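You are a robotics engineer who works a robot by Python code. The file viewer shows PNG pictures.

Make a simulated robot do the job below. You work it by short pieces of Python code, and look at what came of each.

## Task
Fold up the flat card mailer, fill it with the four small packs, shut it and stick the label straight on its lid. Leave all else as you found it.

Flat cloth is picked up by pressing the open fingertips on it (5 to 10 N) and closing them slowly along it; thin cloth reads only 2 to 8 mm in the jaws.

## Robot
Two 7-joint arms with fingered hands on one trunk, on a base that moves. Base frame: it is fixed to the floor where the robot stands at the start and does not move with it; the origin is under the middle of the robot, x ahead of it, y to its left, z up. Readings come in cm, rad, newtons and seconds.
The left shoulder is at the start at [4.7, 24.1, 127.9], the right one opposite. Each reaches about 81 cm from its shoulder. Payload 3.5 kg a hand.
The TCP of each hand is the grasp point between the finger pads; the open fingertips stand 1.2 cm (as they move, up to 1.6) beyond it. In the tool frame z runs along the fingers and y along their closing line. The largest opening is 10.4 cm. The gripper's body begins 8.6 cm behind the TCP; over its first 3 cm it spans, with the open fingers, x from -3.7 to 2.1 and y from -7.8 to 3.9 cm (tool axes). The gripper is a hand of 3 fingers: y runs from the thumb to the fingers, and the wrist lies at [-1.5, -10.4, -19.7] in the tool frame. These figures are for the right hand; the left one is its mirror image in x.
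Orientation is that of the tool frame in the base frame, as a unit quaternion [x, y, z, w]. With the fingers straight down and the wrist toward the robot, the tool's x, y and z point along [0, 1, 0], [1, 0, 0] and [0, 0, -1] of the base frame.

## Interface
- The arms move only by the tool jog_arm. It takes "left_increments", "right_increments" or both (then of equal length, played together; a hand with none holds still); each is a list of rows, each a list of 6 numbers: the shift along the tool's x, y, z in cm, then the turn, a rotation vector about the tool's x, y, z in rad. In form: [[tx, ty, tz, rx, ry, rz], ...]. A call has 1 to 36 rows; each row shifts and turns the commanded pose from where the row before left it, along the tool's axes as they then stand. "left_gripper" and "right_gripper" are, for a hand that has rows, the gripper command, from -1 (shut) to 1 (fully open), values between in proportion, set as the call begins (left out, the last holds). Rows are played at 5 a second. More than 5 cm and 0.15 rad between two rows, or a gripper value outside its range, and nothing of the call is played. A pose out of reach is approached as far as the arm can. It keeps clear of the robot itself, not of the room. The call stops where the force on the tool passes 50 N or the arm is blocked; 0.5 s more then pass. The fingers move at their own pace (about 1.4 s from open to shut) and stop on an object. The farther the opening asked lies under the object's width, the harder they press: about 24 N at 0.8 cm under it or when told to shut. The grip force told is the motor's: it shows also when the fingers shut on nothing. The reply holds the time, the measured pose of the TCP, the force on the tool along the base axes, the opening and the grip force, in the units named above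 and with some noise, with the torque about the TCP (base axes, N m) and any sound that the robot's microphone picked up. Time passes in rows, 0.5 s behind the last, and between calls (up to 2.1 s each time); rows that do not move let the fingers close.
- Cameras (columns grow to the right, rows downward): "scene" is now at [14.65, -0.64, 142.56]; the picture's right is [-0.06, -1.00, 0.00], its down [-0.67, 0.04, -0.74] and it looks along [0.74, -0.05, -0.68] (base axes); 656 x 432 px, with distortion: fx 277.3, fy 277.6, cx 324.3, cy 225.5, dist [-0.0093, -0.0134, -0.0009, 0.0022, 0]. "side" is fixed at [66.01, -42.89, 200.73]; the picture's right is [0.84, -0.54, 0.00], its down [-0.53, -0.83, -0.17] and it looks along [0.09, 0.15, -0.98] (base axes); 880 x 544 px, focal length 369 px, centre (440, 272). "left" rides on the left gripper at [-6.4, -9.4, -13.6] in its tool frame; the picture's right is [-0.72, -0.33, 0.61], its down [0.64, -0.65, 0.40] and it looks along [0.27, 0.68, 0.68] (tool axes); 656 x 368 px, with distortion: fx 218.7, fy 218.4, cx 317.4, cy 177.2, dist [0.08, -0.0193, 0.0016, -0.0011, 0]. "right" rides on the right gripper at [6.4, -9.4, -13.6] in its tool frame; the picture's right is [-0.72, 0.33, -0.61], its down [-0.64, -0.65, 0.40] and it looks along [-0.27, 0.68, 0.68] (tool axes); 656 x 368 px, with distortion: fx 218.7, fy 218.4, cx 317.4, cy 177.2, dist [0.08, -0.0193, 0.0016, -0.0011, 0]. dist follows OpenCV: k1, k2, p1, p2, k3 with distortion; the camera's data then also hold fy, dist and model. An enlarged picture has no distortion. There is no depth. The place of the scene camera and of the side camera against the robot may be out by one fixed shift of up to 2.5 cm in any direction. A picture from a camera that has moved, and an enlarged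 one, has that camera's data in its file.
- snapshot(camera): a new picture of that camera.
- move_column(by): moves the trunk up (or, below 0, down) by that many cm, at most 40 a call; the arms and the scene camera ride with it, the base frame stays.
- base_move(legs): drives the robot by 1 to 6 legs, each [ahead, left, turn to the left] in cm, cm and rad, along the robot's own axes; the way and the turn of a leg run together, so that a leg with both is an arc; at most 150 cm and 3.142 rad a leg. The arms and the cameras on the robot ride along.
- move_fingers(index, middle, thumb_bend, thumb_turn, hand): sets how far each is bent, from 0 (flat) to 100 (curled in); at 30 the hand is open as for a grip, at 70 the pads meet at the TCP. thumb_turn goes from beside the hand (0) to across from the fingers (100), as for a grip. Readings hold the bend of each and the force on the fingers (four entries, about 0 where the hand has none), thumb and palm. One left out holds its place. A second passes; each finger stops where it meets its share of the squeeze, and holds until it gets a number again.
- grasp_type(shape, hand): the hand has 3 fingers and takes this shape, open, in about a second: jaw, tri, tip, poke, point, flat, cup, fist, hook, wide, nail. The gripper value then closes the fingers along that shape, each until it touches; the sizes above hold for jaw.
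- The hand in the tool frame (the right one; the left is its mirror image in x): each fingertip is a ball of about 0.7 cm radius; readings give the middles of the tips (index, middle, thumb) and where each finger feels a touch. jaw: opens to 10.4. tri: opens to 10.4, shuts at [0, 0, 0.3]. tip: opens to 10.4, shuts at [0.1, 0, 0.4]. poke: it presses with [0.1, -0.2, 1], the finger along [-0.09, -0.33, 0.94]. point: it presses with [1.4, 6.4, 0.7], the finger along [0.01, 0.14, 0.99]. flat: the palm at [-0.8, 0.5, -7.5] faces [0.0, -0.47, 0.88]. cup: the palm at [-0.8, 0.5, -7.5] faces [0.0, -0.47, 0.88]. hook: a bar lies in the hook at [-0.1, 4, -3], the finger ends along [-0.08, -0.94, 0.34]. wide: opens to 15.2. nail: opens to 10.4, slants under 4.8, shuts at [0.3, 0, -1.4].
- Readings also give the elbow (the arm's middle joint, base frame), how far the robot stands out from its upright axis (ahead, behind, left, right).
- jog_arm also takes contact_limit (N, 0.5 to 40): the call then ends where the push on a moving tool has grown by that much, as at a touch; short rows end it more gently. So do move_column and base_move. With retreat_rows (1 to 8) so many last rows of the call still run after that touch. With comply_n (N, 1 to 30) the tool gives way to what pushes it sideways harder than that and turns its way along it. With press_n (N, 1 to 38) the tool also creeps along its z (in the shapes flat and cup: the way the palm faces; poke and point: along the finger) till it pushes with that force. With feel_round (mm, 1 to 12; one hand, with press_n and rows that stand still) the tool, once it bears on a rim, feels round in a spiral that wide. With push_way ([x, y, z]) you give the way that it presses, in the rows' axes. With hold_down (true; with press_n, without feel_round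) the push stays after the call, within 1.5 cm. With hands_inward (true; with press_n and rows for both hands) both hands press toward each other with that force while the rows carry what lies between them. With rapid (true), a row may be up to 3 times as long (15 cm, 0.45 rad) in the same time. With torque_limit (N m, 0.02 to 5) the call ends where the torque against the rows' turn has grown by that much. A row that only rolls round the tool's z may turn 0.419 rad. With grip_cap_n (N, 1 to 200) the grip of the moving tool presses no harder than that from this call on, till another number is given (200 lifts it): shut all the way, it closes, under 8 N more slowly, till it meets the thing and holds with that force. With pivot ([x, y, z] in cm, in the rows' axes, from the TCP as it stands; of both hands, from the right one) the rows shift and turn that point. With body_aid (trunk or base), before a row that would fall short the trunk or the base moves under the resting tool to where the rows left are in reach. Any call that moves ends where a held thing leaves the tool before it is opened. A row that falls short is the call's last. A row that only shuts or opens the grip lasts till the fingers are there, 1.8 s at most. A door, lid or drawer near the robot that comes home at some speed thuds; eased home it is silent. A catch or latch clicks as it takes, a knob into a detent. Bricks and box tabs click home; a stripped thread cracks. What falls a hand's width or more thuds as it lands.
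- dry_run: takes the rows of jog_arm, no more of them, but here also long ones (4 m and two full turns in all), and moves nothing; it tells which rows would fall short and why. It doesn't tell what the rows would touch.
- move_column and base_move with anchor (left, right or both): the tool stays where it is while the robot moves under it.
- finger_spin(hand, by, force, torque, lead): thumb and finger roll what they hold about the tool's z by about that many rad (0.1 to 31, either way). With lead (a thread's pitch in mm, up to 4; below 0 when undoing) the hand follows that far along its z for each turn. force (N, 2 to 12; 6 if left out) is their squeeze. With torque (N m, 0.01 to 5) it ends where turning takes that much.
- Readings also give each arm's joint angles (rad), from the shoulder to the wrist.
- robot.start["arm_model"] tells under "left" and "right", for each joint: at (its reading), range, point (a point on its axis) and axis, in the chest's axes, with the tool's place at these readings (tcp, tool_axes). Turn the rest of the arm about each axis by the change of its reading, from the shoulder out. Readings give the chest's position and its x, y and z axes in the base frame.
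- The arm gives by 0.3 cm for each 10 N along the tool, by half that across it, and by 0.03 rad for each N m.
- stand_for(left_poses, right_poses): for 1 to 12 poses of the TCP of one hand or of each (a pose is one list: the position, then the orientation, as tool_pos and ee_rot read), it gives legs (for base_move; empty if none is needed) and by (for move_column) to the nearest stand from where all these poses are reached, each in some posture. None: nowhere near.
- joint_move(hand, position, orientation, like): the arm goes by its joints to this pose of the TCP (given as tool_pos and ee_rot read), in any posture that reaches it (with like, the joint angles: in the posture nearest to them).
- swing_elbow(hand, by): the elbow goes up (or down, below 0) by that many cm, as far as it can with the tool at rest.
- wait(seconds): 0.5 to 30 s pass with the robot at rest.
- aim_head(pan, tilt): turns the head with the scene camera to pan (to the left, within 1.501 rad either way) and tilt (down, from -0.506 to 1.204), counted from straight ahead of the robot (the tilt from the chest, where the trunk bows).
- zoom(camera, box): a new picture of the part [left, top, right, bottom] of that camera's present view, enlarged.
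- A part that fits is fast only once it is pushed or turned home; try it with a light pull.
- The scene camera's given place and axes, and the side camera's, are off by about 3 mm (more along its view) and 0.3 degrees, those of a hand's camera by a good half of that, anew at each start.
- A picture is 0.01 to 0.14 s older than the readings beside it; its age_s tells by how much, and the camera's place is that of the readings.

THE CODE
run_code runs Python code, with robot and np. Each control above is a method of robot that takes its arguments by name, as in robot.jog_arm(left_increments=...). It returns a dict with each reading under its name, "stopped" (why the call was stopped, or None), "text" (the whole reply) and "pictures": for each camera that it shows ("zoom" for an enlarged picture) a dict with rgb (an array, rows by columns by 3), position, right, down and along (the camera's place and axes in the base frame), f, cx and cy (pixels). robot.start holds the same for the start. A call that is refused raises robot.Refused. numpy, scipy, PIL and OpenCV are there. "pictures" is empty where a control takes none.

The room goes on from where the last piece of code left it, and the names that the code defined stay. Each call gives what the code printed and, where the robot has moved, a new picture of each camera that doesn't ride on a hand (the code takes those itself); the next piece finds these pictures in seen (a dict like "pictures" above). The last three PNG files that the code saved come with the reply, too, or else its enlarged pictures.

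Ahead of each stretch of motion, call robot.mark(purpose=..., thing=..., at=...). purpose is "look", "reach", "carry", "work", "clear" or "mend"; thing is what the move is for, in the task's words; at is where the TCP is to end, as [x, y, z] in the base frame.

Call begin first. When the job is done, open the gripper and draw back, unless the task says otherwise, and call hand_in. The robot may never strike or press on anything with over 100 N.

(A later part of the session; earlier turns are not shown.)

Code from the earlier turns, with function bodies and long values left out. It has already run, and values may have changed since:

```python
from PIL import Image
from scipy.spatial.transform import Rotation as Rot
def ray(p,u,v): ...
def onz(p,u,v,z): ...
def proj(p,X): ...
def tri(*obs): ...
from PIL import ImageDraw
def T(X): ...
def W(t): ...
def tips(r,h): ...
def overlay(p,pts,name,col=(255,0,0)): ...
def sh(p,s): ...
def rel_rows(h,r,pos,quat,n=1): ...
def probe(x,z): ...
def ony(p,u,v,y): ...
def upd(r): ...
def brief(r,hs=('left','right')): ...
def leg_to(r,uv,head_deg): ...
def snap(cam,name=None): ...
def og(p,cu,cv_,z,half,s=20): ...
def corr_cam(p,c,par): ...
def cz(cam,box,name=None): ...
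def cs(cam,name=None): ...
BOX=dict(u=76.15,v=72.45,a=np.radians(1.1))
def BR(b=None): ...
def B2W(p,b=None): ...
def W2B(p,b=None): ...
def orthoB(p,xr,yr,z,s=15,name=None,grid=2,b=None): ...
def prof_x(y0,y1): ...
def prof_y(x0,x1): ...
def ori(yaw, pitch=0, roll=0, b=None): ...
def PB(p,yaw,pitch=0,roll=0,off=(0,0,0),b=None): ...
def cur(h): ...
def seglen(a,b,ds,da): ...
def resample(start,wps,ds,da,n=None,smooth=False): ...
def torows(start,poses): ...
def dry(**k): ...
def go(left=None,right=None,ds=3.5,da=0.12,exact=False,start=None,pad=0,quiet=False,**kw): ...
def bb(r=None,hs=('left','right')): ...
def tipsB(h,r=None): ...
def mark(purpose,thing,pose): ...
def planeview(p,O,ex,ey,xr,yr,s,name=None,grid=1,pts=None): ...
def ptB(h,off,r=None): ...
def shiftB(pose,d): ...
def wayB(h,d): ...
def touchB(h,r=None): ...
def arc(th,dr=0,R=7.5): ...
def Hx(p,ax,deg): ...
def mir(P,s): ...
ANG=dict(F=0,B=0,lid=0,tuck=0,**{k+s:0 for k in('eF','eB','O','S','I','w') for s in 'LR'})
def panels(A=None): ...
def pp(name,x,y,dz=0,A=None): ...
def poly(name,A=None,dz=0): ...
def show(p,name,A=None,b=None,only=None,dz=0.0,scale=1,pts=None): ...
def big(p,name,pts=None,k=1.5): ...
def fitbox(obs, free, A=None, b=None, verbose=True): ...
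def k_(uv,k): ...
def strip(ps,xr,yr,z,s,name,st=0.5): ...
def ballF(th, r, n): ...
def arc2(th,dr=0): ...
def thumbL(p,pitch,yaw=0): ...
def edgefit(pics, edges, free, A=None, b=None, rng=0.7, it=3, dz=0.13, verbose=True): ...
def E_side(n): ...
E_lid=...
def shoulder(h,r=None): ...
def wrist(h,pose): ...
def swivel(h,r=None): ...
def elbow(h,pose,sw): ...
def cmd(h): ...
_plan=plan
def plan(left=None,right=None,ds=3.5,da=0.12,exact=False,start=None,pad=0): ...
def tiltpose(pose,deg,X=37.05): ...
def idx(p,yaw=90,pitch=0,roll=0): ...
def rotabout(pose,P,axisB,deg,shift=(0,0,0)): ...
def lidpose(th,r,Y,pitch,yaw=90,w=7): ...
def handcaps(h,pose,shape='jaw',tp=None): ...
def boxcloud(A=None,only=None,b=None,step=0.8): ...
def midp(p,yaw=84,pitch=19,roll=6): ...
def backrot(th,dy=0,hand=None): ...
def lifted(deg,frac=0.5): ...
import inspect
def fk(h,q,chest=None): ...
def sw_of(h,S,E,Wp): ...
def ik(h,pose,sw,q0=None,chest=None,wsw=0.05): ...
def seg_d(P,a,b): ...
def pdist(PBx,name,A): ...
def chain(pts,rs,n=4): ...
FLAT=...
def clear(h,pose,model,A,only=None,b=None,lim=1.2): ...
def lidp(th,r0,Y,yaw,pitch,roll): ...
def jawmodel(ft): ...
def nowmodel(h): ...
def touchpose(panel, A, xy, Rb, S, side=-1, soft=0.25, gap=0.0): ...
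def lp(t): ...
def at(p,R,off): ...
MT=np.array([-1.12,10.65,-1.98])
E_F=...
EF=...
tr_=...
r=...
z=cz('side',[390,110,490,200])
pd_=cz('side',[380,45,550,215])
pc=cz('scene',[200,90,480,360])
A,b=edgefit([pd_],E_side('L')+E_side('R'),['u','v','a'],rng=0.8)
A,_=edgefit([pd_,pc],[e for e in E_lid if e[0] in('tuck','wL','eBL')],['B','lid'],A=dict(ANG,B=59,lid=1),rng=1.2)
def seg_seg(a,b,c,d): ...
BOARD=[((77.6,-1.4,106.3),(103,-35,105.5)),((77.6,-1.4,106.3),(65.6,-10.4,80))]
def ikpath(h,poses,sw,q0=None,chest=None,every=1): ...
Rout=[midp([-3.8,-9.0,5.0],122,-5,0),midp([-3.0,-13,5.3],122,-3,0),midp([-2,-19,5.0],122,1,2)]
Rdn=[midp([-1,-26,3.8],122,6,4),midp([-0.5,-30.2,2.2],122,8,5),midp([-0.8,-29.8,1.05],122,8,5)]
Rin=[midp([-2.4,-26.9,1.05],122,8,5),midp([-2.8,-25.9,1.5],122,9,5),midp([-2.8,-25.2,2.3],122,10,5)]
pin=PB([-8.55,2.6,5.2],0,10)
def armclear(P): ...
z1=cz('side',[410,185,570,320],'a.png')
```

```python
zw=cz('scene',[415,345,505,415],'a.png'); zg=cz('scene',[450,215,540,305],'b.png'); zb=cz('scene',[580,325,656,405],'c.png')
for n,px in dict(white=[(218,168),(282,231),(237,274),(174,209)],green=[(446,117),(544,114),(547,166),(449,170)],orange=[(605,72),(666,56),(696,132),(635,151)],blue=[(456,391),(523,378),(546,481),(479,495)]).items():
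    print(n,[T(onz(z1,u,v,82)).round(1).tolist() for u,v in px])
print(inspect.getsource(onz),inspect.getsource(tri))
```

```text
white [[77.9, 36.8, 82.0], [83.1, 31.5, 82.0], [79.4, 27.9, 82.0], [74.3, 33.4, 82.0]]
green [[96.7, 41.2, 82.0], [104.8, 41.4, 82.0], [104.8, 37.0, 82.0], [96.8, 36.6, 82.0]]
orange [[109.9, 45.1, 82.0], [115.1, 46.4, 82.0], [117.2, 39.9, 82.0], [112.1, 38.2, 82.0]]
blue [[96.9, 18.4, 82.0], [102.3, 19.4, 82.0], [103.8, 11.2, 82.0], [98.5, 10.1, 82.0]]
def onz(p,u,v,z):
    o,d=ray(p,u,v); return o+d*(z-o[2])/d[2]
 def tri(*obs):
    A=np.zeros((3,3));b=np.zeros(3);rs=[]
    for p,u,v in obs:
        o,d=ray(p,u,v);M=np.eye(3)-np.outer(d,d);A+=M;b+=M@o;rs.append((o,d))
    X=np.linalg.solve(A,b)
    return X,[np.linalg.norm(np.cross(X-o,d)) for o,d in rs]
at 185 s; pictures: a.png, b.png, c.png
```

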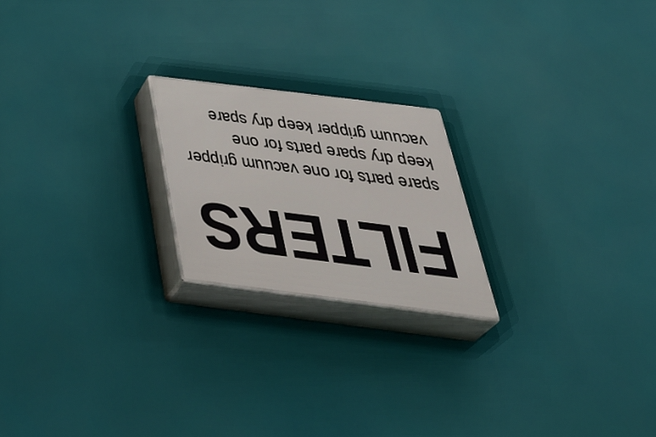

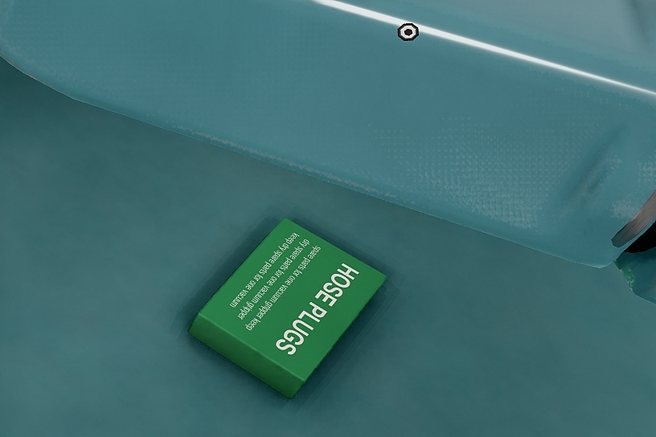

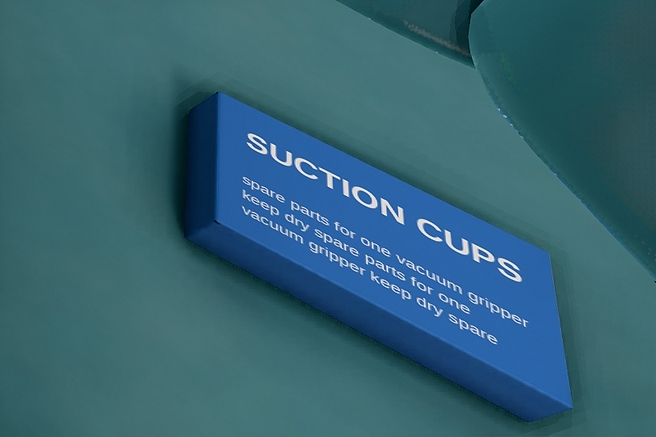

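```python
def height(p,top,bot):
    Bm=onz(p,*bot,80); o,d=ray(p,*top); t=((Bm-o)[:2]@d[:2])/(d[:2]@d[:2]); return round((o+t*d)[2]-80,2),T(Bm).round(1)
print('white',height(zw,(184,283),(167,301)),height(zw,(499,320),(474,340)),height(zw,(149,75),(135,96)))
print('green',height(zg,(198,314),(189,333)),height(zg,(305,380),(291,398)))
print('blue',height(zb,(216,221),(185,237)),height(zb,(573,407),(528,422)),height(zb,(218,92),(188,112)))
print(T(tri((zw,149,75),(z1,218,168))[0]),T(tri((zw,184,283),(z1,174,209))[0]),T(tri((zg,285,219),(z1,544,114))[0]),T(tri((zb,218,92),(z1,523,378))[0]))
```

```text
white (np.float64(1.44), array([74.3, 33.5, 80. ])) (np.float64(1.54), array([79.5, 28.2, 80. ])) (np.float64(1.4), array([78., 37., 80.]))
green (np.float64(1.27), array([96.9, 41.2, 80. ])) (np.float64(1.31), array([97.1, 36.9, 80. ]))
blue (np.float64(1.47), array([97. , 18.2, 80. ])) (np.float64(1.58), array([98.8, 10. , 80. ])) (np.float64(1.58), array([102.1,  19.4,  80. ]))
[77.87 36.96 81.57] [74.27 33.48 81.6 ] [104.92  41.64  81.15] [102.34  19.44  81.4 ]
at 185 s; pictures: none, as the robot has not moved
```

```python
Rout=[midp([-3.8,-9.0,5.0],122,-5,0),midp([-2.8,-13.2,5.3],126,-2,2),midp([-1.6,-18.5,5.0],134,3,5)]
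Rdn=[midp([-0.8,-24,4.0],142,10,9),midp([-0.5,-28.6,2.6],147,15,12),midp([-0.9,-29.4,1.6],147,16,12)]
for p in Rout+Rdn: print(W2B(p[0]+p[1].apply(MT)).round(1),clear('right',p,FLAT,ANG))
q=ikpath('right',Rout+Rdn,80)
pin=PB([-8.55,2.6,5.2],0,10)
mark('reach','mailer: front wall and right side flap',Rdn[-1])
r=go(left=[pin],right=Rout,ds=2.0,da=0.08)
r=go(left=[pin],right=Rdn,ds=1.8,da=0.07,left_gripper=-1,pad=1)
print(tipsB('left'),tipsB('right'))
pd_=cz('side',[380,45,550,215]); pc=cz('scene',[200,120,480,380])
A,b=edgefit([pd_],E_side('L')+E_side('R'),['u','v','a'],rng=0.9)
A=dict(ANG,F=80); show(pd_,'a.png',A,b); show(pc,'b.png',A,b)
```

```text
[-3.8 -9.   5. ] index3/eFR:-0.92i middle5/eFR:0.47i
[ -2.8 -13.2   5.3] middle0/eFR:-0.55o
[ -1.6 -18.5   5. ] 
[ -0.8 -24.    4. ] 
[ -0.5 -28.6   2.6] 
[ -0.9 -29.4   1.6] 
0 q [ 1.44  0.63 -1.4   1.7   1.38 -1.03 -0.14] err 0.0 sw 80 elbT [ 92.  21. 105.] wrT [ 83.  47. 105.] board/disp (15.7, 20.7)
1 q [ 1.37  0.77 -1.35  1.78  1.5  -1.   -0.31] err 0.0 sw 80 elbT [ 93.  16. 104.] wrT [ 86.  43. 104.] board/disp (14.2, 20.5)
2 q [ 1.24  0.9  -1.25  1.76  1.74 -1.01 -0.69] err 0.0 sw 80 elbT [ 93.  12. 103.] wrT [ 91.  40. 102.] board/disp (12.2, 19.9)
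3 q [ 1.08  0.96 -1.12  1.65  1.99 -1.14 -1.09] err 0.0 sw 80 elbT [ 93.   9. 102.] wrT [96. 36. 98.] board/disp (10.7, 18.5)
4 q [ 0.94  0.97 -1.02  1.55  2.09 -1.27 -1.32] err 0.0 sw 80 elbT [ 92.   7. 100.] wrT [98. 34. 94.] board/disp (9.8, 17.2)
5 q [ 0.87  0.97 -0.99  1.55  2.09 -1.27 -1.35] err 0.0 sw 80 elbT [91.  6. 99.] wrT [98. 33. 92.] board/disp (9.4, 16.6)
t 187.2 stopped: None
  >> left joints allow a turn about the tool's z of: [0.698, -2.443]
  >> right joints allow a turn about the tool's z of: [3.142, -2.618]
  L B [-7.86  2.83  5.16] F [ 0.17  0.47 -0.2 ] w 9.55 g 0.1 ff [0.0, 0.1, 0.1, 0.0, 0.0, 0.1] elbT [ 31.2   65.78 101.26]
  R B [  4.8  -27.01   2.71] F [ 0.25  0.53 -0.8 ] w 7.05 g 0.0 ff [0.1, 0.0, 0.0, 0.0, 0.0, 0.0] elbT [ 93.69  11.34 103.85]
t 189.3 stopped: None
  >> left joints allow a turn about the tool's z of: [0.873, -2.793]
  >> right joints allow a turn about the tool's z of: [0.873, -2.094]
  L B [-8.49  2.71  5.11] F [ 0.14  0.33 -0.1 ] w 5.14 g 0.0 ff [0.0, 0.1, 0.0, 0.0, 0.0, 0.0] elbT [28.5  65.6  99.92]
  R B [  6.44 -36.    -3.06] F [-0.39  0.22  0.5 ] w 7.07 g 0.1 ff [0.0, 0.1, 0.1, 0.0, 0.0, 0.0] elbT [ 92.68   6.68 100.9 ]
[[ -5.42   2.15   5.26]
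 [ -5.22   3.84   5.3 ]
 [-11.86   2.69   4.23]] [[ -0.93 -31.91   1.85]
 [ -0.92 -29.42   1.37]
 [  2.45 -39.48   3.68]]
{'u': 76.18, 'v': 72.73, 'a': -0.74} n 54 med 0.04
at 189 s; pictures: scene, side, a.png, b.png
```

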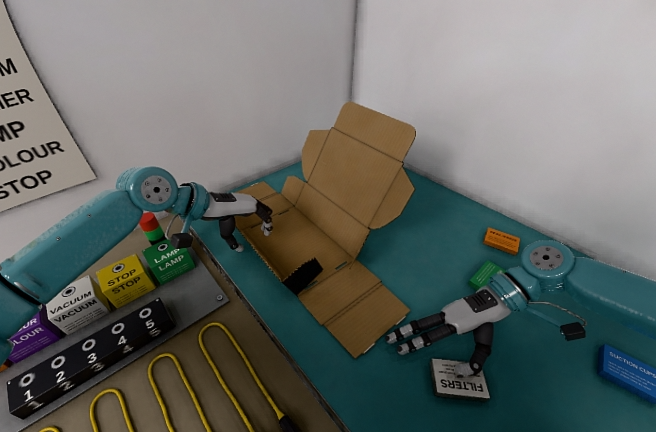

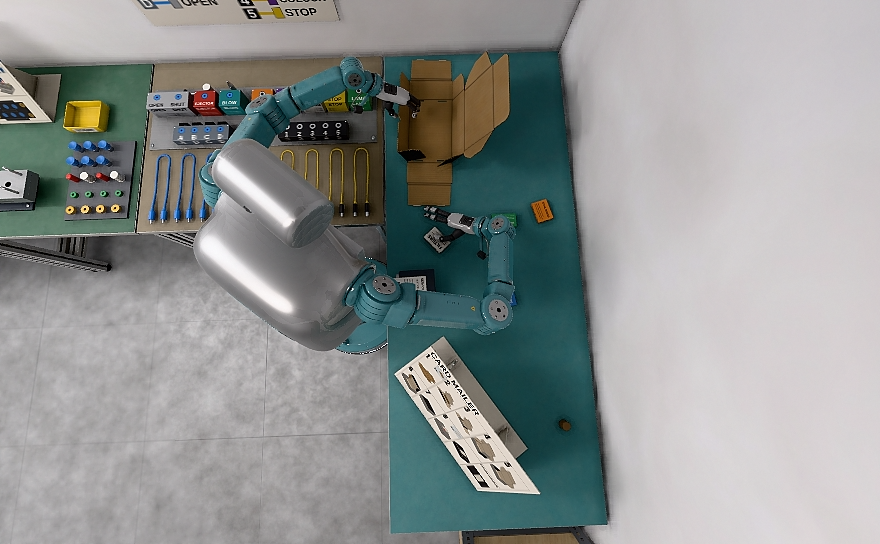

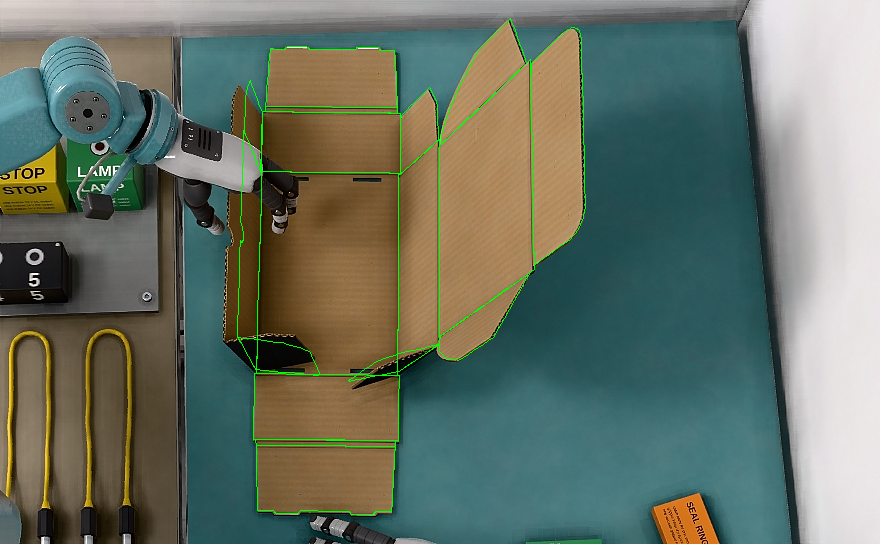

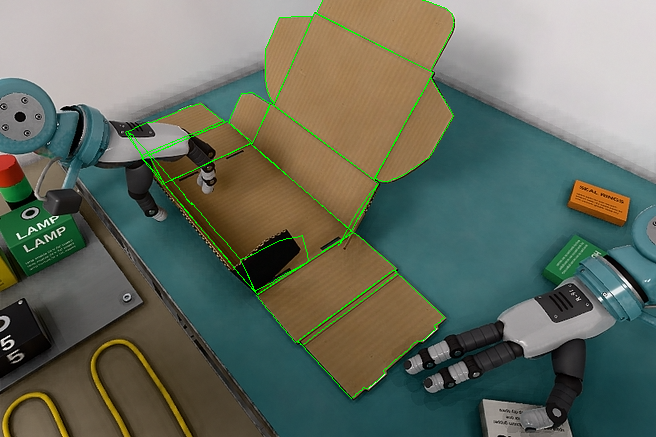

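```python
r=upd(robot.wait(seconds=0.5)); bb(r); print(tipsB('left'),touchB('left'))
pd_=cz('side',[380,45,550,215]); pc=cz('scene',[200,120,480,380])
A,b=edgefit([pd_],E_side('L')+E_side('R'),['u','v','a'],rng=0.9)
ANG.update(eFR=88,eBR=61)
A,_=edgefit([pd_,pc],E_F[:1]+E_F[2:3],['F'],A=dict(ANG,F=80),b=b,rng=0.8)
show(pd_,'a.png',A,b); show(pc,'b.png',A,b)
```

```text
t 191.3 stopped: None
  L B [-8.45  2.71  5.13] F [ 0.56  0.97 -0.3 ] w 0.21 g 23.9 ff [15.5, 3.5, 0.0, 0.0, 18.7, 0.0] elbT [28.5  65.6  99.92]
  R B [  6.43 -35.99  -3.07] F [ 0.53 -0.61  0.5 ] w 7.08 g 0.1 ff [0.0, 0.0, 0.0, 0.1, 0.0, 0.0] elbT [ 92.68   6.68 100.9 ]
[[-8.25  2.1   4.83]
 [-8.11  3.75  4.92]
 [-9.39  2.59  4.79]] [array([-8.56,  2.09,  4.76]), array([-8.57,  3.73,  4.87]), array([-8.88,  2.62,  4.92])]
{'u': 76.55, 'v': 72.69, 'a': -0.84} n 52 med 0.039
{'F': 69.83} n 33 med 0.036
at 191 s; pictures: scene, side, a.png, b.png
```

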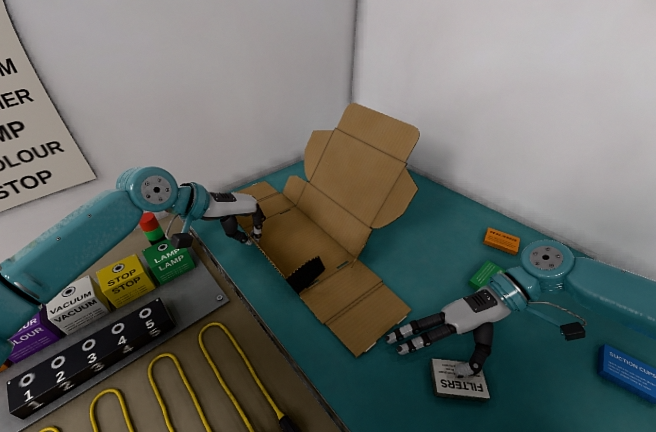

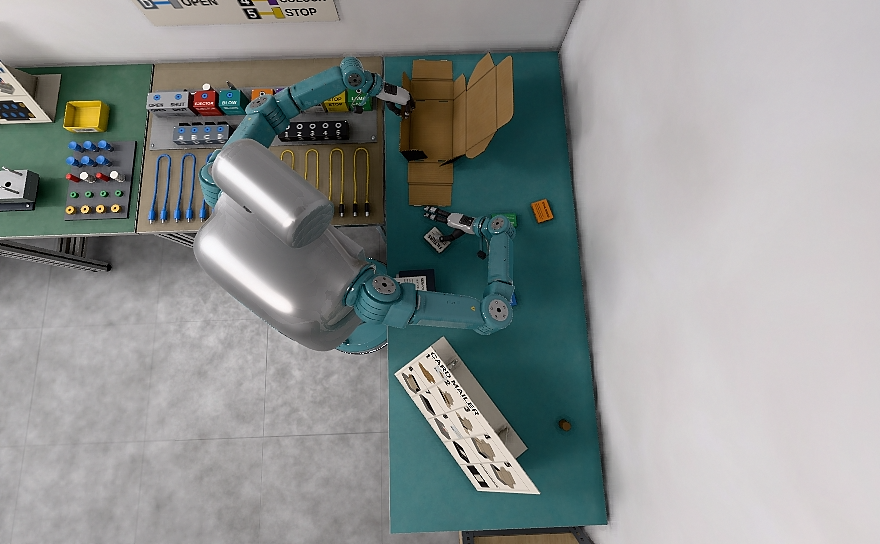

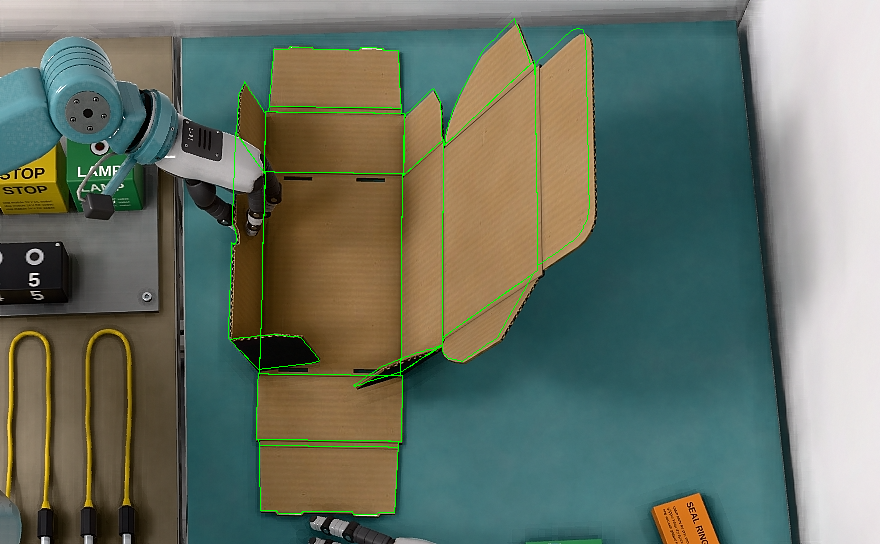

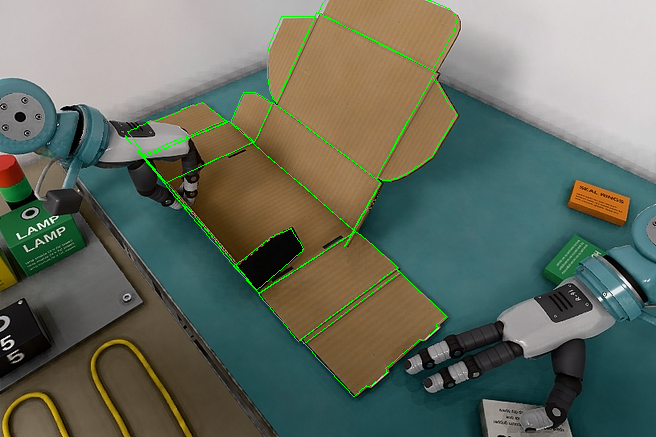

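```python
BOX.update(b); ANG.update(F=72,B=55)
PL0=cur('left')
Lt=[tiltpose(PL0,d,7.75) for d in(5,10,15)]
Rw=midp([-0.9,-29.2,1.15],147,16,12)
mark('work','mailer: tilt it to get under the right side flap',Lt[-1])
r=go(left=Lt,right=[Rw],ds=0.8,da=0.05)
print(tipsB('left'),tipsB('right'))
def tiltpts(P,deg,X=7.75):
    R=Rot.from_rotvec([0,np.radians(deg),0]); O=np.array([X,0,0]); return O+R.apply(np.array(P,float)-O)
def showT(p,name,deg,A=None,b=None,scale=1,X=7.75):
    I=Image.fromarray(np.asarray(p['rgb']).astype(np.uint8))
    if scale!=1: I=I.resize((int(I.width*scale),int(I.height*scale)),Image.BICUBIC)
    d=ImageDraw.Draw(I)
    for k in panels(A):
        P=poly(k,A,0); P=np.vstack([np.linspace(a,c,8) for a,c in zip(P,np.roll(P,-1,0))]); X_=B2W(tiltpts(P,deg,X),b)
        ok=(X_-p['position'])@p['along']>0.45*np.linalg.norm(X_-p['position'],axis=1); q=(proj(p,X_)+0.5)*scale-0.5
        for i in range(len(q)-1):
            if ok[i] and ok[i+1]: d.line([*q[i],*q[i+1]],fill=(0,255,0))
    I.save(name)
pd_=cz('side',[380,45,550,230]); pc=cz('scene',[260,220,480,390]); pr=cs('right')
showT(pd_,'a.png',15); showT(pc,'b.png',15); showT(pr,'c.png',15,scale=1.5)
```

```text
t 193.1 stopped: None
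  >> left joints allow a turn about the tool's z of: [0.524, -2.094]
  >> right joints allow a turn about the tool's z of: [0.873, -2.094]
  L B [-6.98  2.71  9.22] F [ 0.14 -0.03 -0.6 ] w 0.13 g 23.6 ff [15.3, 4.1, 0.1, 0.1, 19.2, 0.0] elbT [ 35.74  65.73 105.41]
  R B [  6.42 -35.83  -3.53] F [ 0.33  0.22 -0.3 ] w 7.12 g 0.1 ff [0.0, 0.0, 0.1, 0.0, 0.1, 0.0] elbT [ 92.61   7.01 100.75]
[[-6.81  1.99  8.83]
 [-6.71  3.75  8.93]
 [-7.97  2.58  9.13]] [[ -0.99 -31.82   1.39]
 [ -1.01 -29.33   0.89]
 [  2.42 -39.5    3.21]]
at 193 s; pictures: scene, side, a.png, b.png, c.png
```

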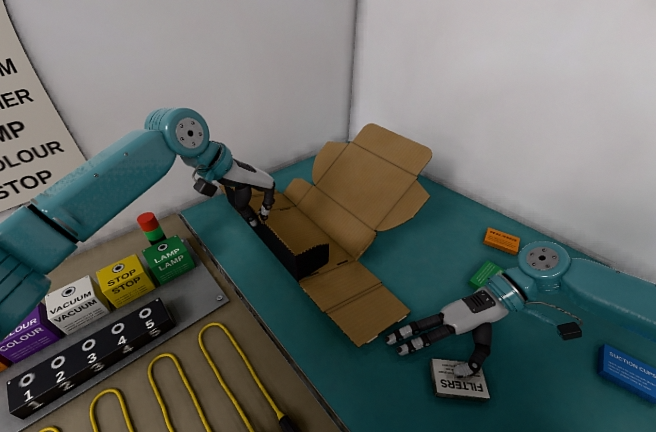

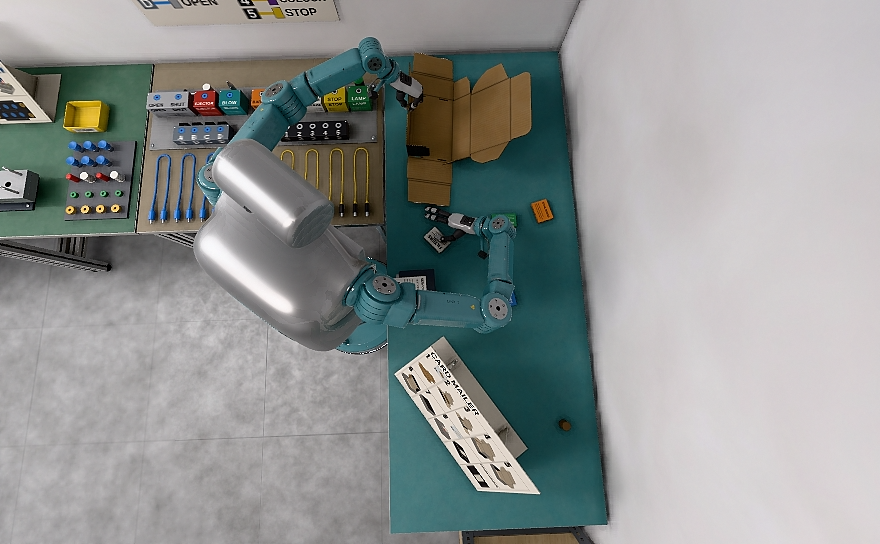

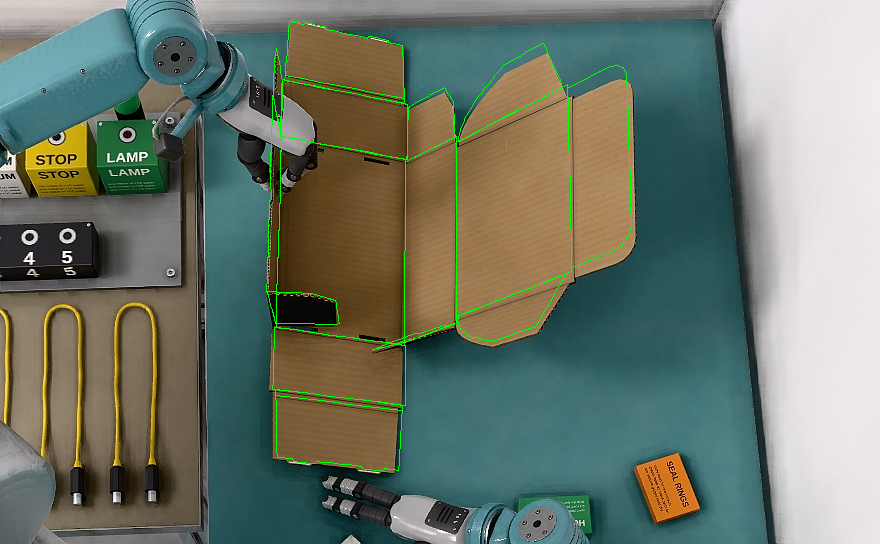

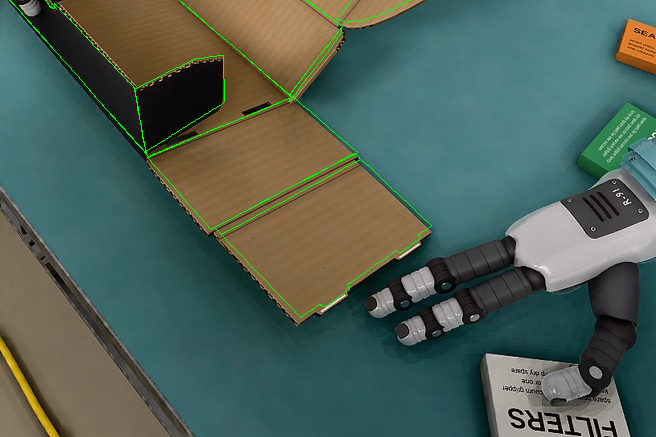

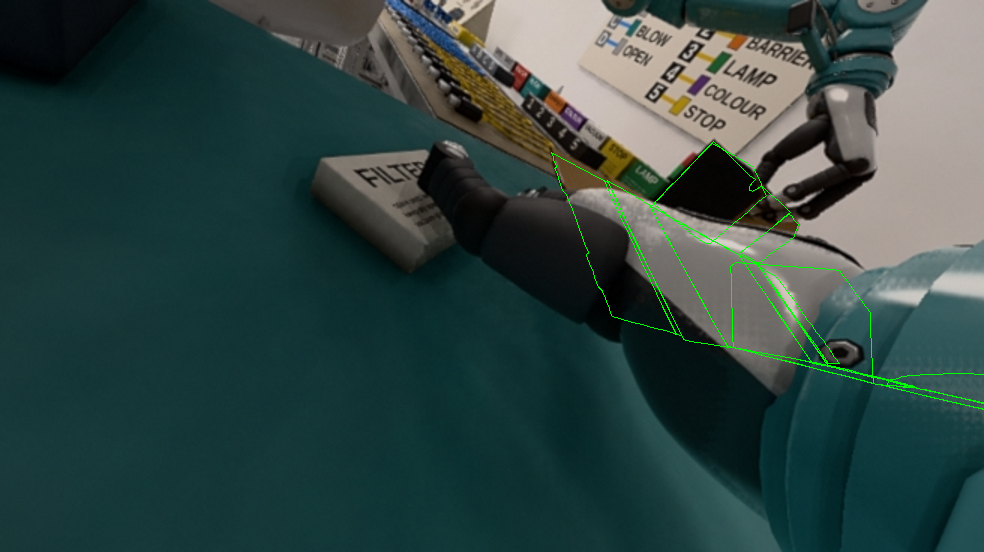

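```python
Rin=midp([-4.1,-26.3,1.3],147,16,12)
mark('reach','mailer: under the right side flap',Rin)
r=go(right=[midp([-2.7,-27.6,1.3],147,16,12),Rin],ds=0.9,quiet=True); bb(r,('right',)); print(tipsB('right'),touchB('right'))
Ld=[tiltpose(PL0,d,7.75) for d in(10,5,1.5)]+[shiftB(PL0,[0,0,-0.15])]
mark('work','mailer: set it down and hold it',Ld[-1])
r=go(left=Ld,ds=0.7,da=0.05)
print(tipsB('left'),touchB('left'),touchB('right'))
pd_=cz('side',[380,45,550,230]); pc=cz('scene',[260,220,480,390])
A,b=edgefit([pd_],E_side('L'),['u','v','a'],rng=0.9)
A=dict(ANG,OR=8,SR=1,IR=1); show(pd_,'a.png',A,b); show(pc,'b.png',A,b)
```

```text
t 194.6 stopped: None
  >> right joints allow a turn about the tool's z of: [0.698, -2.269]
  R B [  3.1  -33.07  -3.36] F [ 0.86 -6.16 -0.1 ] w 7.05 g 2.6 ff [0.0, 5.8, 0.1, 0.0, 0.0, 0.0] elbT [ 92.11   9.15 100.23]
[[ -4.3  -29.15   1.65]
 [ -4.48 -27.16   1.07]
 [ -0.88 -36.86   3.32]] [None, array([ -2.95, -26.99,   2.02]), None]
t 196.6 stopped: None
  >> left joints allow a turn about the tool's z of: [0.873, -2.793]
  L B [-8.85  2.76  5.18] F [-1.44  0.    1.1 ] w 0.14 g 24.0 ff [16.6, 4.3, 0.0, 0.0, 21.5, 0.0] elbT [ 28.89  65.36 100.29]
  R B [  3.2  -32.94  -3.21] F [ 0.33 -0.5  -0.1 ] w 7.1 g 0.9 ff [0.1, 1.2, 0.0, 0.0, 0.0, 0.1] elbT [ 92.53   9.29 100.06]
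[[-8.72  2.14  4.89]
 [-8.51  3.83  5.02]
 [-9.8   2.61  4.83]] [array([-8.99,  2.19,  4.84]), array([-8.95,  3.71,  4.85]), array([-9.3 ,  2.62,  4.89])] [None, array([ -0.43, -27.39,   3.91]), None]
{'u': 75.51, 'v': 72.46, 'a': -2.01} n 27 med 0.024
at 197 s; pictures: scene, side, a.png, b.png
```

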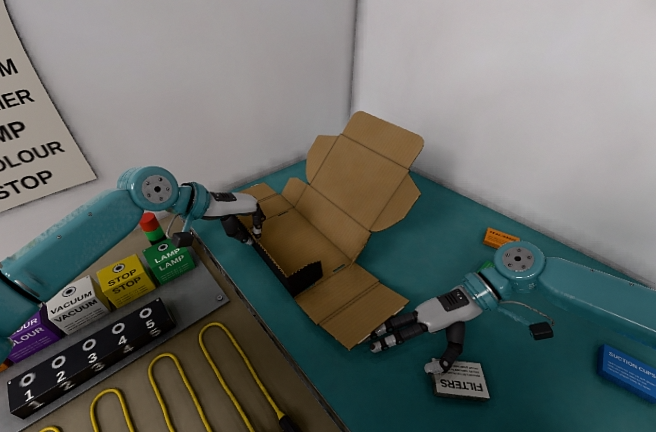

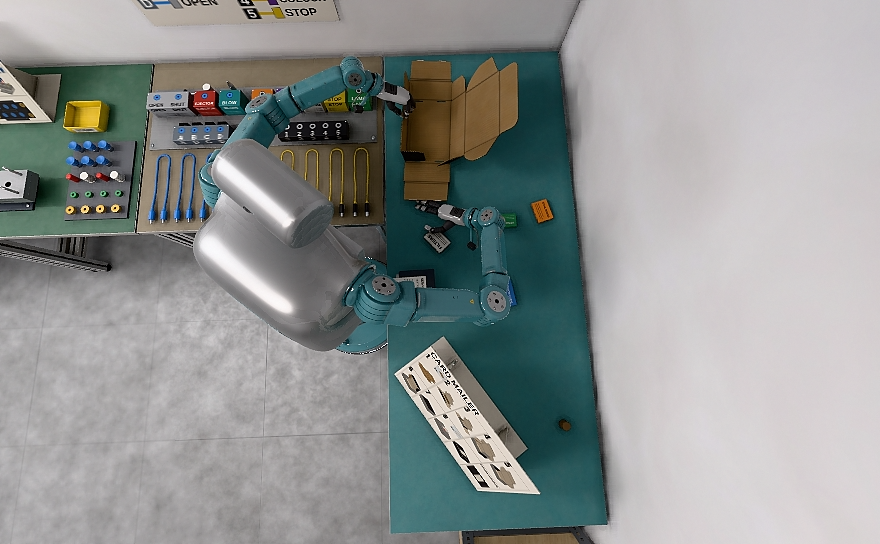

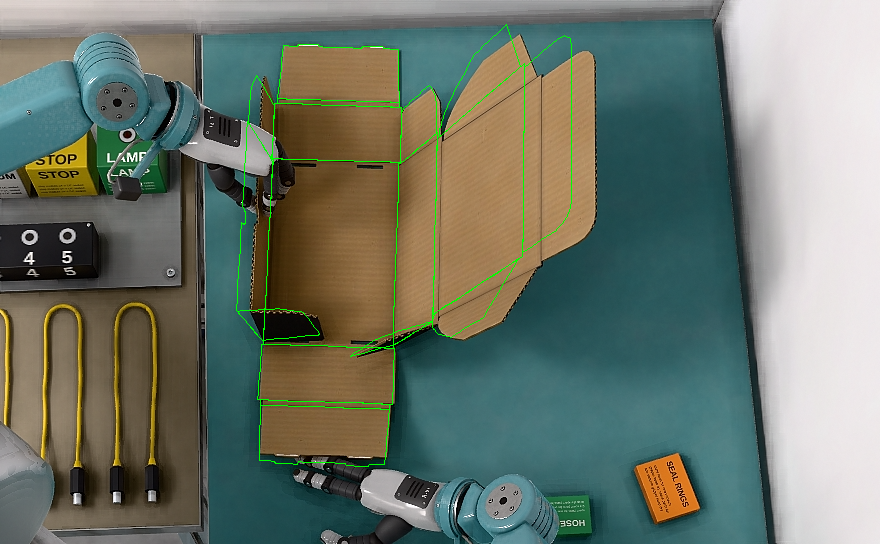

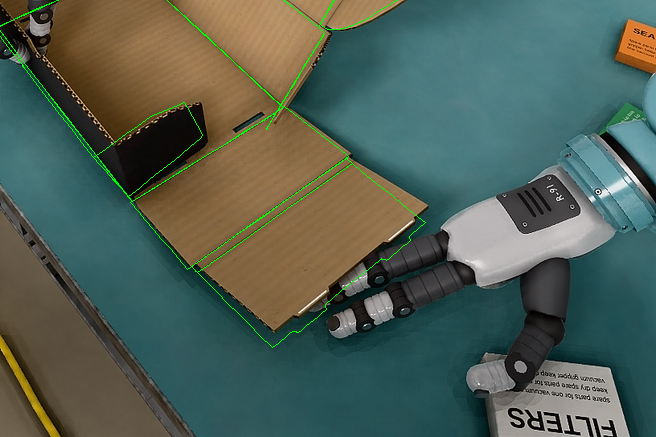

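```python
pc2=cz('scene',[200,120,480,380])
A,b=edgefit([pd_,pc2],E_side('L')+[('OR',(-7.8,-12.5),(-7.8,-19.4)),('OR',(7.8,-14.5),(7.8,-19.4)),('OL',(-7.8,12.5),(-7.8,19.4)),('OL',(7.8,13),(7.8,19.4))]+E_side('R')[:2],['u','v','a','OR'],A=dict(ANG,OR=13,SR=2,IR=2),b=b,rng=0.7)
BOX.update(b); ANG.update(OR=A['OR'],SR=2,IR=2)
A,_=edgefit([pd_,pc2],[e for e in E_lid if e[0] in('tuck','wL','eBL')],['B','lid'],A=dict(ANG,B=49,lid=1),rng=1.2); ANG.update(B=A['B'],lid=A['lid'])
tl=np.array([t for t in touchB('left')]); m=(tl[:2].mean(0)+tl[2])/2; print('pinch',m,'F',np.degrees(np.arctan2(m[2]-0.15,-7.65-m[0])),'h',np.hypot(m[2]-0.15,-7.65-m[0]))
print(tipsB('right'),touchB('right'))
ANG['F']=float(np.degrees(np.arctan2(m[2]-0.15,-7.65-m[0])))
show(pd_,'a.png'); show(pc2,'b.png')
```

```text
{'u': 75.6, 'v': 72.46, 'a': -1.82, 'OR': 11.62} n 116 med 0.044
{'B': 50.38, 'lid': -1.64} n 58 med 0.052
pinch [-8.24  2.89  4.87] F 82.87909102591406 h 4.753400016177956
[[ -2.74 -28.76   1.77]
 [ -2.87 -26.3    1.34]
 [  0.82 -36.41   3.55]] [None, array([  0.98, -27.13,   3.91]), None]
at 197 s; pictures: a.png, b.png
```

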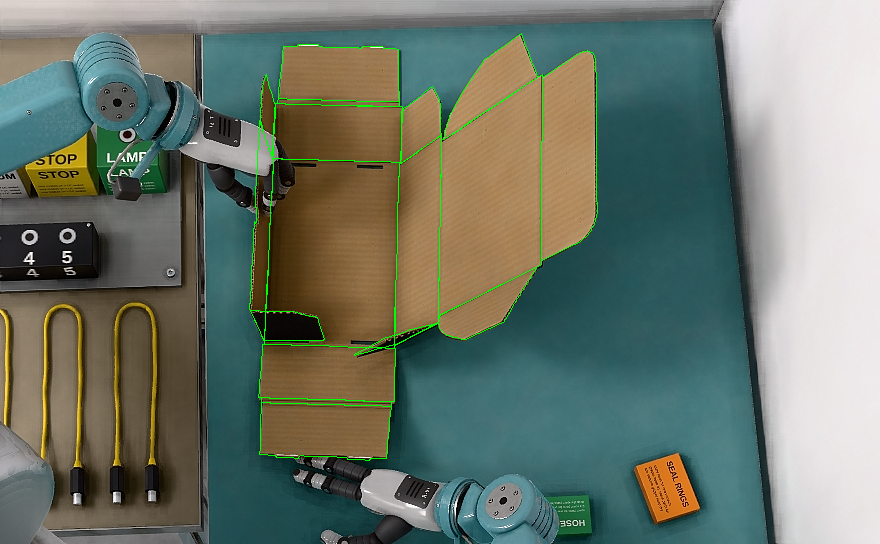

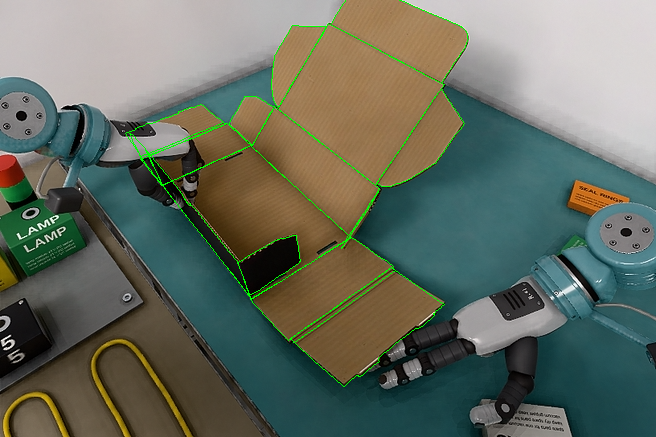

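```python
Lp=rotabout(cmd('left'),[-7.65,0,0.15],[0,1,0],3.5,[0,0,-0.3])
mark('work','mailer: hold it down by the front wall',Lp)
r=go(left=[Lp],ds=0.2,da=0.03,pad=2,press_n=20,hold_down=True,push_way=wayB('left',[0,0,-1]))
print(tipsB('left'),touchB('left'),touchB('right'))
def flapt(ph,rr,X,yaw,pi,ro,s=-1): t=np.radians(ph); return midp([X,s*(12.1+rr*np.cos(t)),0.15+rr*np.sin(t)],yaw,pi,ro)
FS=[flapt(*a) for a in[(11,13.4,-2.8,144,17,11),(20,12.8,-2.6,137,18,9),(32,12.6,-2.2,127,18,6),(46,12.8,-1.7,115,17,3),(60,13.0,-1.2,104,16,0),(73,13.2,-0.8,96,15,0),(83,13.3,-0.6,91,15,0)]]
for p in FS:
    for O in np.arange(5,100,0.5):
        c=clear('right',p,FLAT,dict(ANG,OR=O,SR=1,IR=1),only=['IR','OR'],lim=0.0)
        m=np.vstack(list(FLAT.values())); Pq=W2B(p[0]+p[1].apply(m[:,:3])); d,s=pdist(Pq,'IR',dict(ANG,OR=O,SR=1,IR=1))
        if (d-m[:,3]).min()>0 and s[(d-m[:,3]).argmin()]<0: break
    print(W2B(p[0]+p[1].apply(MT)).round(1),'flap',O,clear('right',p,FLAT,dict(ANG,OR=O,SR=1,IR=1),lim=0.5))
q=ikpath('right',FS,80)
```

```text
t 198.1 stopped: None
  >> left joints allow a turn about the tool's z of: [0.698, -2.618]
  L B [-7.6   2.67  5.13] F [-1.75 -1.33 19.9 ] w 0.17 g 24.1 ff [17.6, 6.4, 0.0, 0.0, 25.4, 0.1] elbT [ 30.29  65.55 100.8 ]
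  R B [  4.59 -32.62  -3.19] F [-0.27 -0.31 -0.6 ] w 7.0 g 0.4 ff [0.0, 0.7, 0.0, 0.0, 0.1, 0.0] elbT [ 92.27   9.03 100.34]
[[-7.29  2.22  4.7 ]
 [-7.28  3.74  4.96]
 [-8.44  2.61  4.83]] [array([-7.76,  2.15,  4.75]), array([-7.69,  3.62,  5.03]), array([-8.04,  2.67,  4.86])] [None, array([  0.95, -27.16,   3.96]), None]
[ -2.8 -25.3   2.7] flap 20.0 middle4/IR:0.07o
[ -2.6 -24.1   4.5] flap 27.0 middle4/IR:0.09o
[ -2.2 -22.8   6.8] flap 35.5 middle0/IR:0.06o
[ -1.7 -21.    9.4] flap 49.5 middle0/IR:0.08o
[ -1.2 -18.6  11.4] flap 63.5 middle0/IR:0.10o
[ -0.8 -16.   12.8] flap 46.5 
[ -0.6 -13.7  13.4] flap 55.0 
0 q [ 0.93  0.96 -1.07  1.66  2.07 -1.09 -1.21] err 0.0 sw 80 elbT [92.  8. 99.] wrT [94. 35. 93.] board/disp (10.2, 16.6)
1 q [ 0.85  1.03 -1.    1.81  2.01 -0.93 -1.08] err 0.0 sw 80 elbT [ 92.   5. 100.] wrT [93. 33. 95.] board/disp (8.9, 16.5)
2 q [ 0.75  1.11 -0.9   2.03  1.78 -0.73 -0.76] err 0.0 sw 80 elbT [ 91.   3. 100.] wrT [89. 30. 97.] board/disp (7.4, 15.5)
3 q [ 0.77  1.15 -0.92  2.26  1.25 -0.63 -0.12] err 0.0 sw 80 elbT [ 92.   2. 102.] wrT [ 84.  29. 100.] board/disp (7.1, 15.0)
4 q [ 1.    1.11 -1.15  2.4   0.72 -0.77  0.55] err 0.0 sw 80 elbT [ 93.   5. 103.] wrT [ 79.  29. 103.] board/disp (8.8, 15.9)
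5 q [ 1.22  0.99 -1.33  2.41  0.57 -0.97  0.86] err 0.0 sw 80 elbT [ 94.   9. 103.] wrT [ 76.  32. 104.] board/disp (11.3, 17.4)
6 q [ 1.32  0.88 -1.41  2.38  0.51 -1.08  1.02] err 0.0 sw 80 elbT [ 93.  13. 104.] wrT [ 75.  34. 105.] board/disp (13.0, 18.0)
at 198 s; pictures: scene, side
```

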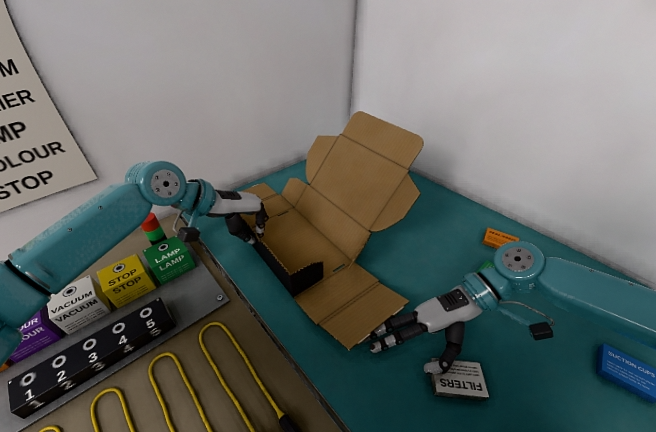

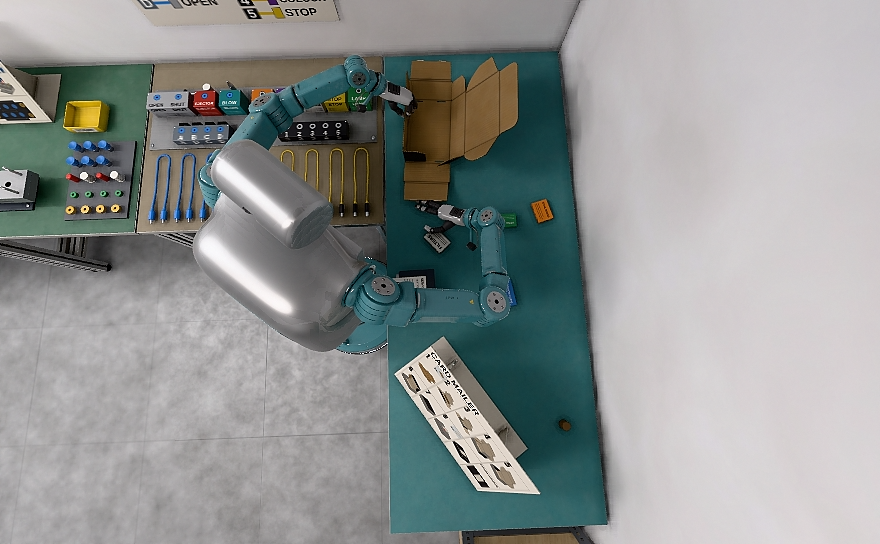

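```python
ANG['F']=87.5
FS=[flapt(*a) for a in[(11,13.4,-2.8,145,16,11),(20,12.8,-2.6,141,15,9),(32,12.6,-2.2,135,13,6),(46,12.8,-1.7,125,11,3),(60,13.0,-1.2,113,9,0),(73,13.2,-0.8,101,8,0),(83,13.3,-0.6,92,8,0)]]
q=ikpath('right',FS,80)
mark('work','mailer: raise the right side wall',FS[-1])
r=go(right=FS[:4],ds=1.2,da=0.08)
print(tipsB('right'),touchB('right'))
pd_=cz('side',[380,45,550,215]); pc=cz('scene',[230,170,450,370])
A=dict(ANG,OR=48,SR=1,IR=1); show(pd_,'a.png',A); show(pc,'b.png',A)
```

```text
0 q [ 0.96  0.95 -1.09  1.65  2.06 -1.11 -1.21] err 0.0 sw 80 elbT [92.  8. 99.] wrT [94. 35. 94.] board/disp (10.4, 16.8)
1 q [ 0.96  1.   -1.07  1.77  2.   -1.02 -1.08] err 0.0 sw 80 elbT [ 92.   7. 100.] wrT [93. 35. 96.] board/disp (9.8, 17.6)
2 q [ 0.98  1.06 -1.04  1.93  1.86 -0.91 -0.84] err 0.0 sw 80 elbT [ 93.   6. 102.] wrT [91. 33. 99.] board/disp (9.2, 18.4)
3 q [ 1.01  1.11 -1.04  2.12  1.58 -0.81 -0.41] err 0.0 sw 80 elbT [ 93.   5. 103.] wrT [ 88.  32. 103.] board/disp (8.8, 18.9)
4 q [ 1.16  1.09 -1.15  2.28  1.16 -0.85  0.17] err 0.0 sw 80 elbT [ 94.   6. 104.] wrT [ 83.  32. 106.] board/disp (9.8, 19.6)
5 q [ 1.32  0.98 -1.29  2.34  0.89 -1.01  0.64] err 0.0 sw 80 elbT [ 94.  10. 105.] wrT [ 78.  34. 107.] board/disp (11.9, 20.3)
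6 q [ 1.41  0.85 -1.37  2.34  0.75 -1.16  0.93] err 0.0 sw 80 elbT [ 94.  15. 106.] wrT [ 75.  35. 108.] board/disp (13.7, 20.6)
t 200.9 stopped: None
  >> right joints allow a turn about the tool's z of: [2.618, -3.142]
  L B [-7.6   2.67  5.12] F [-1.4  -0.97 18.7 ] w 0.17 g 24.4 ff [17.6, 6.4, 0.0, 0.0, 24.9, 0.0] elbT [ 30.29  65.55 100.8 ]
  R B [  2.99 -30.02   5.38] F [ 0.55 -1.32 -1.4 ] w 7.09 g 0.6 ff [0.0, 1.2, 0.1, 0.0, 0.0, 0.0] elbT [ 94.02   5.1  105.81]
[[ -2.85 -23.31   9.39]
 [ -1.85 -21.17   9.01]
 [ -3.36 -31.7   11.16]] [None, array([ -1.72, -20.58,   9.47]), None]
at 201 s; pictures: scene, side, a.png, b.png
```

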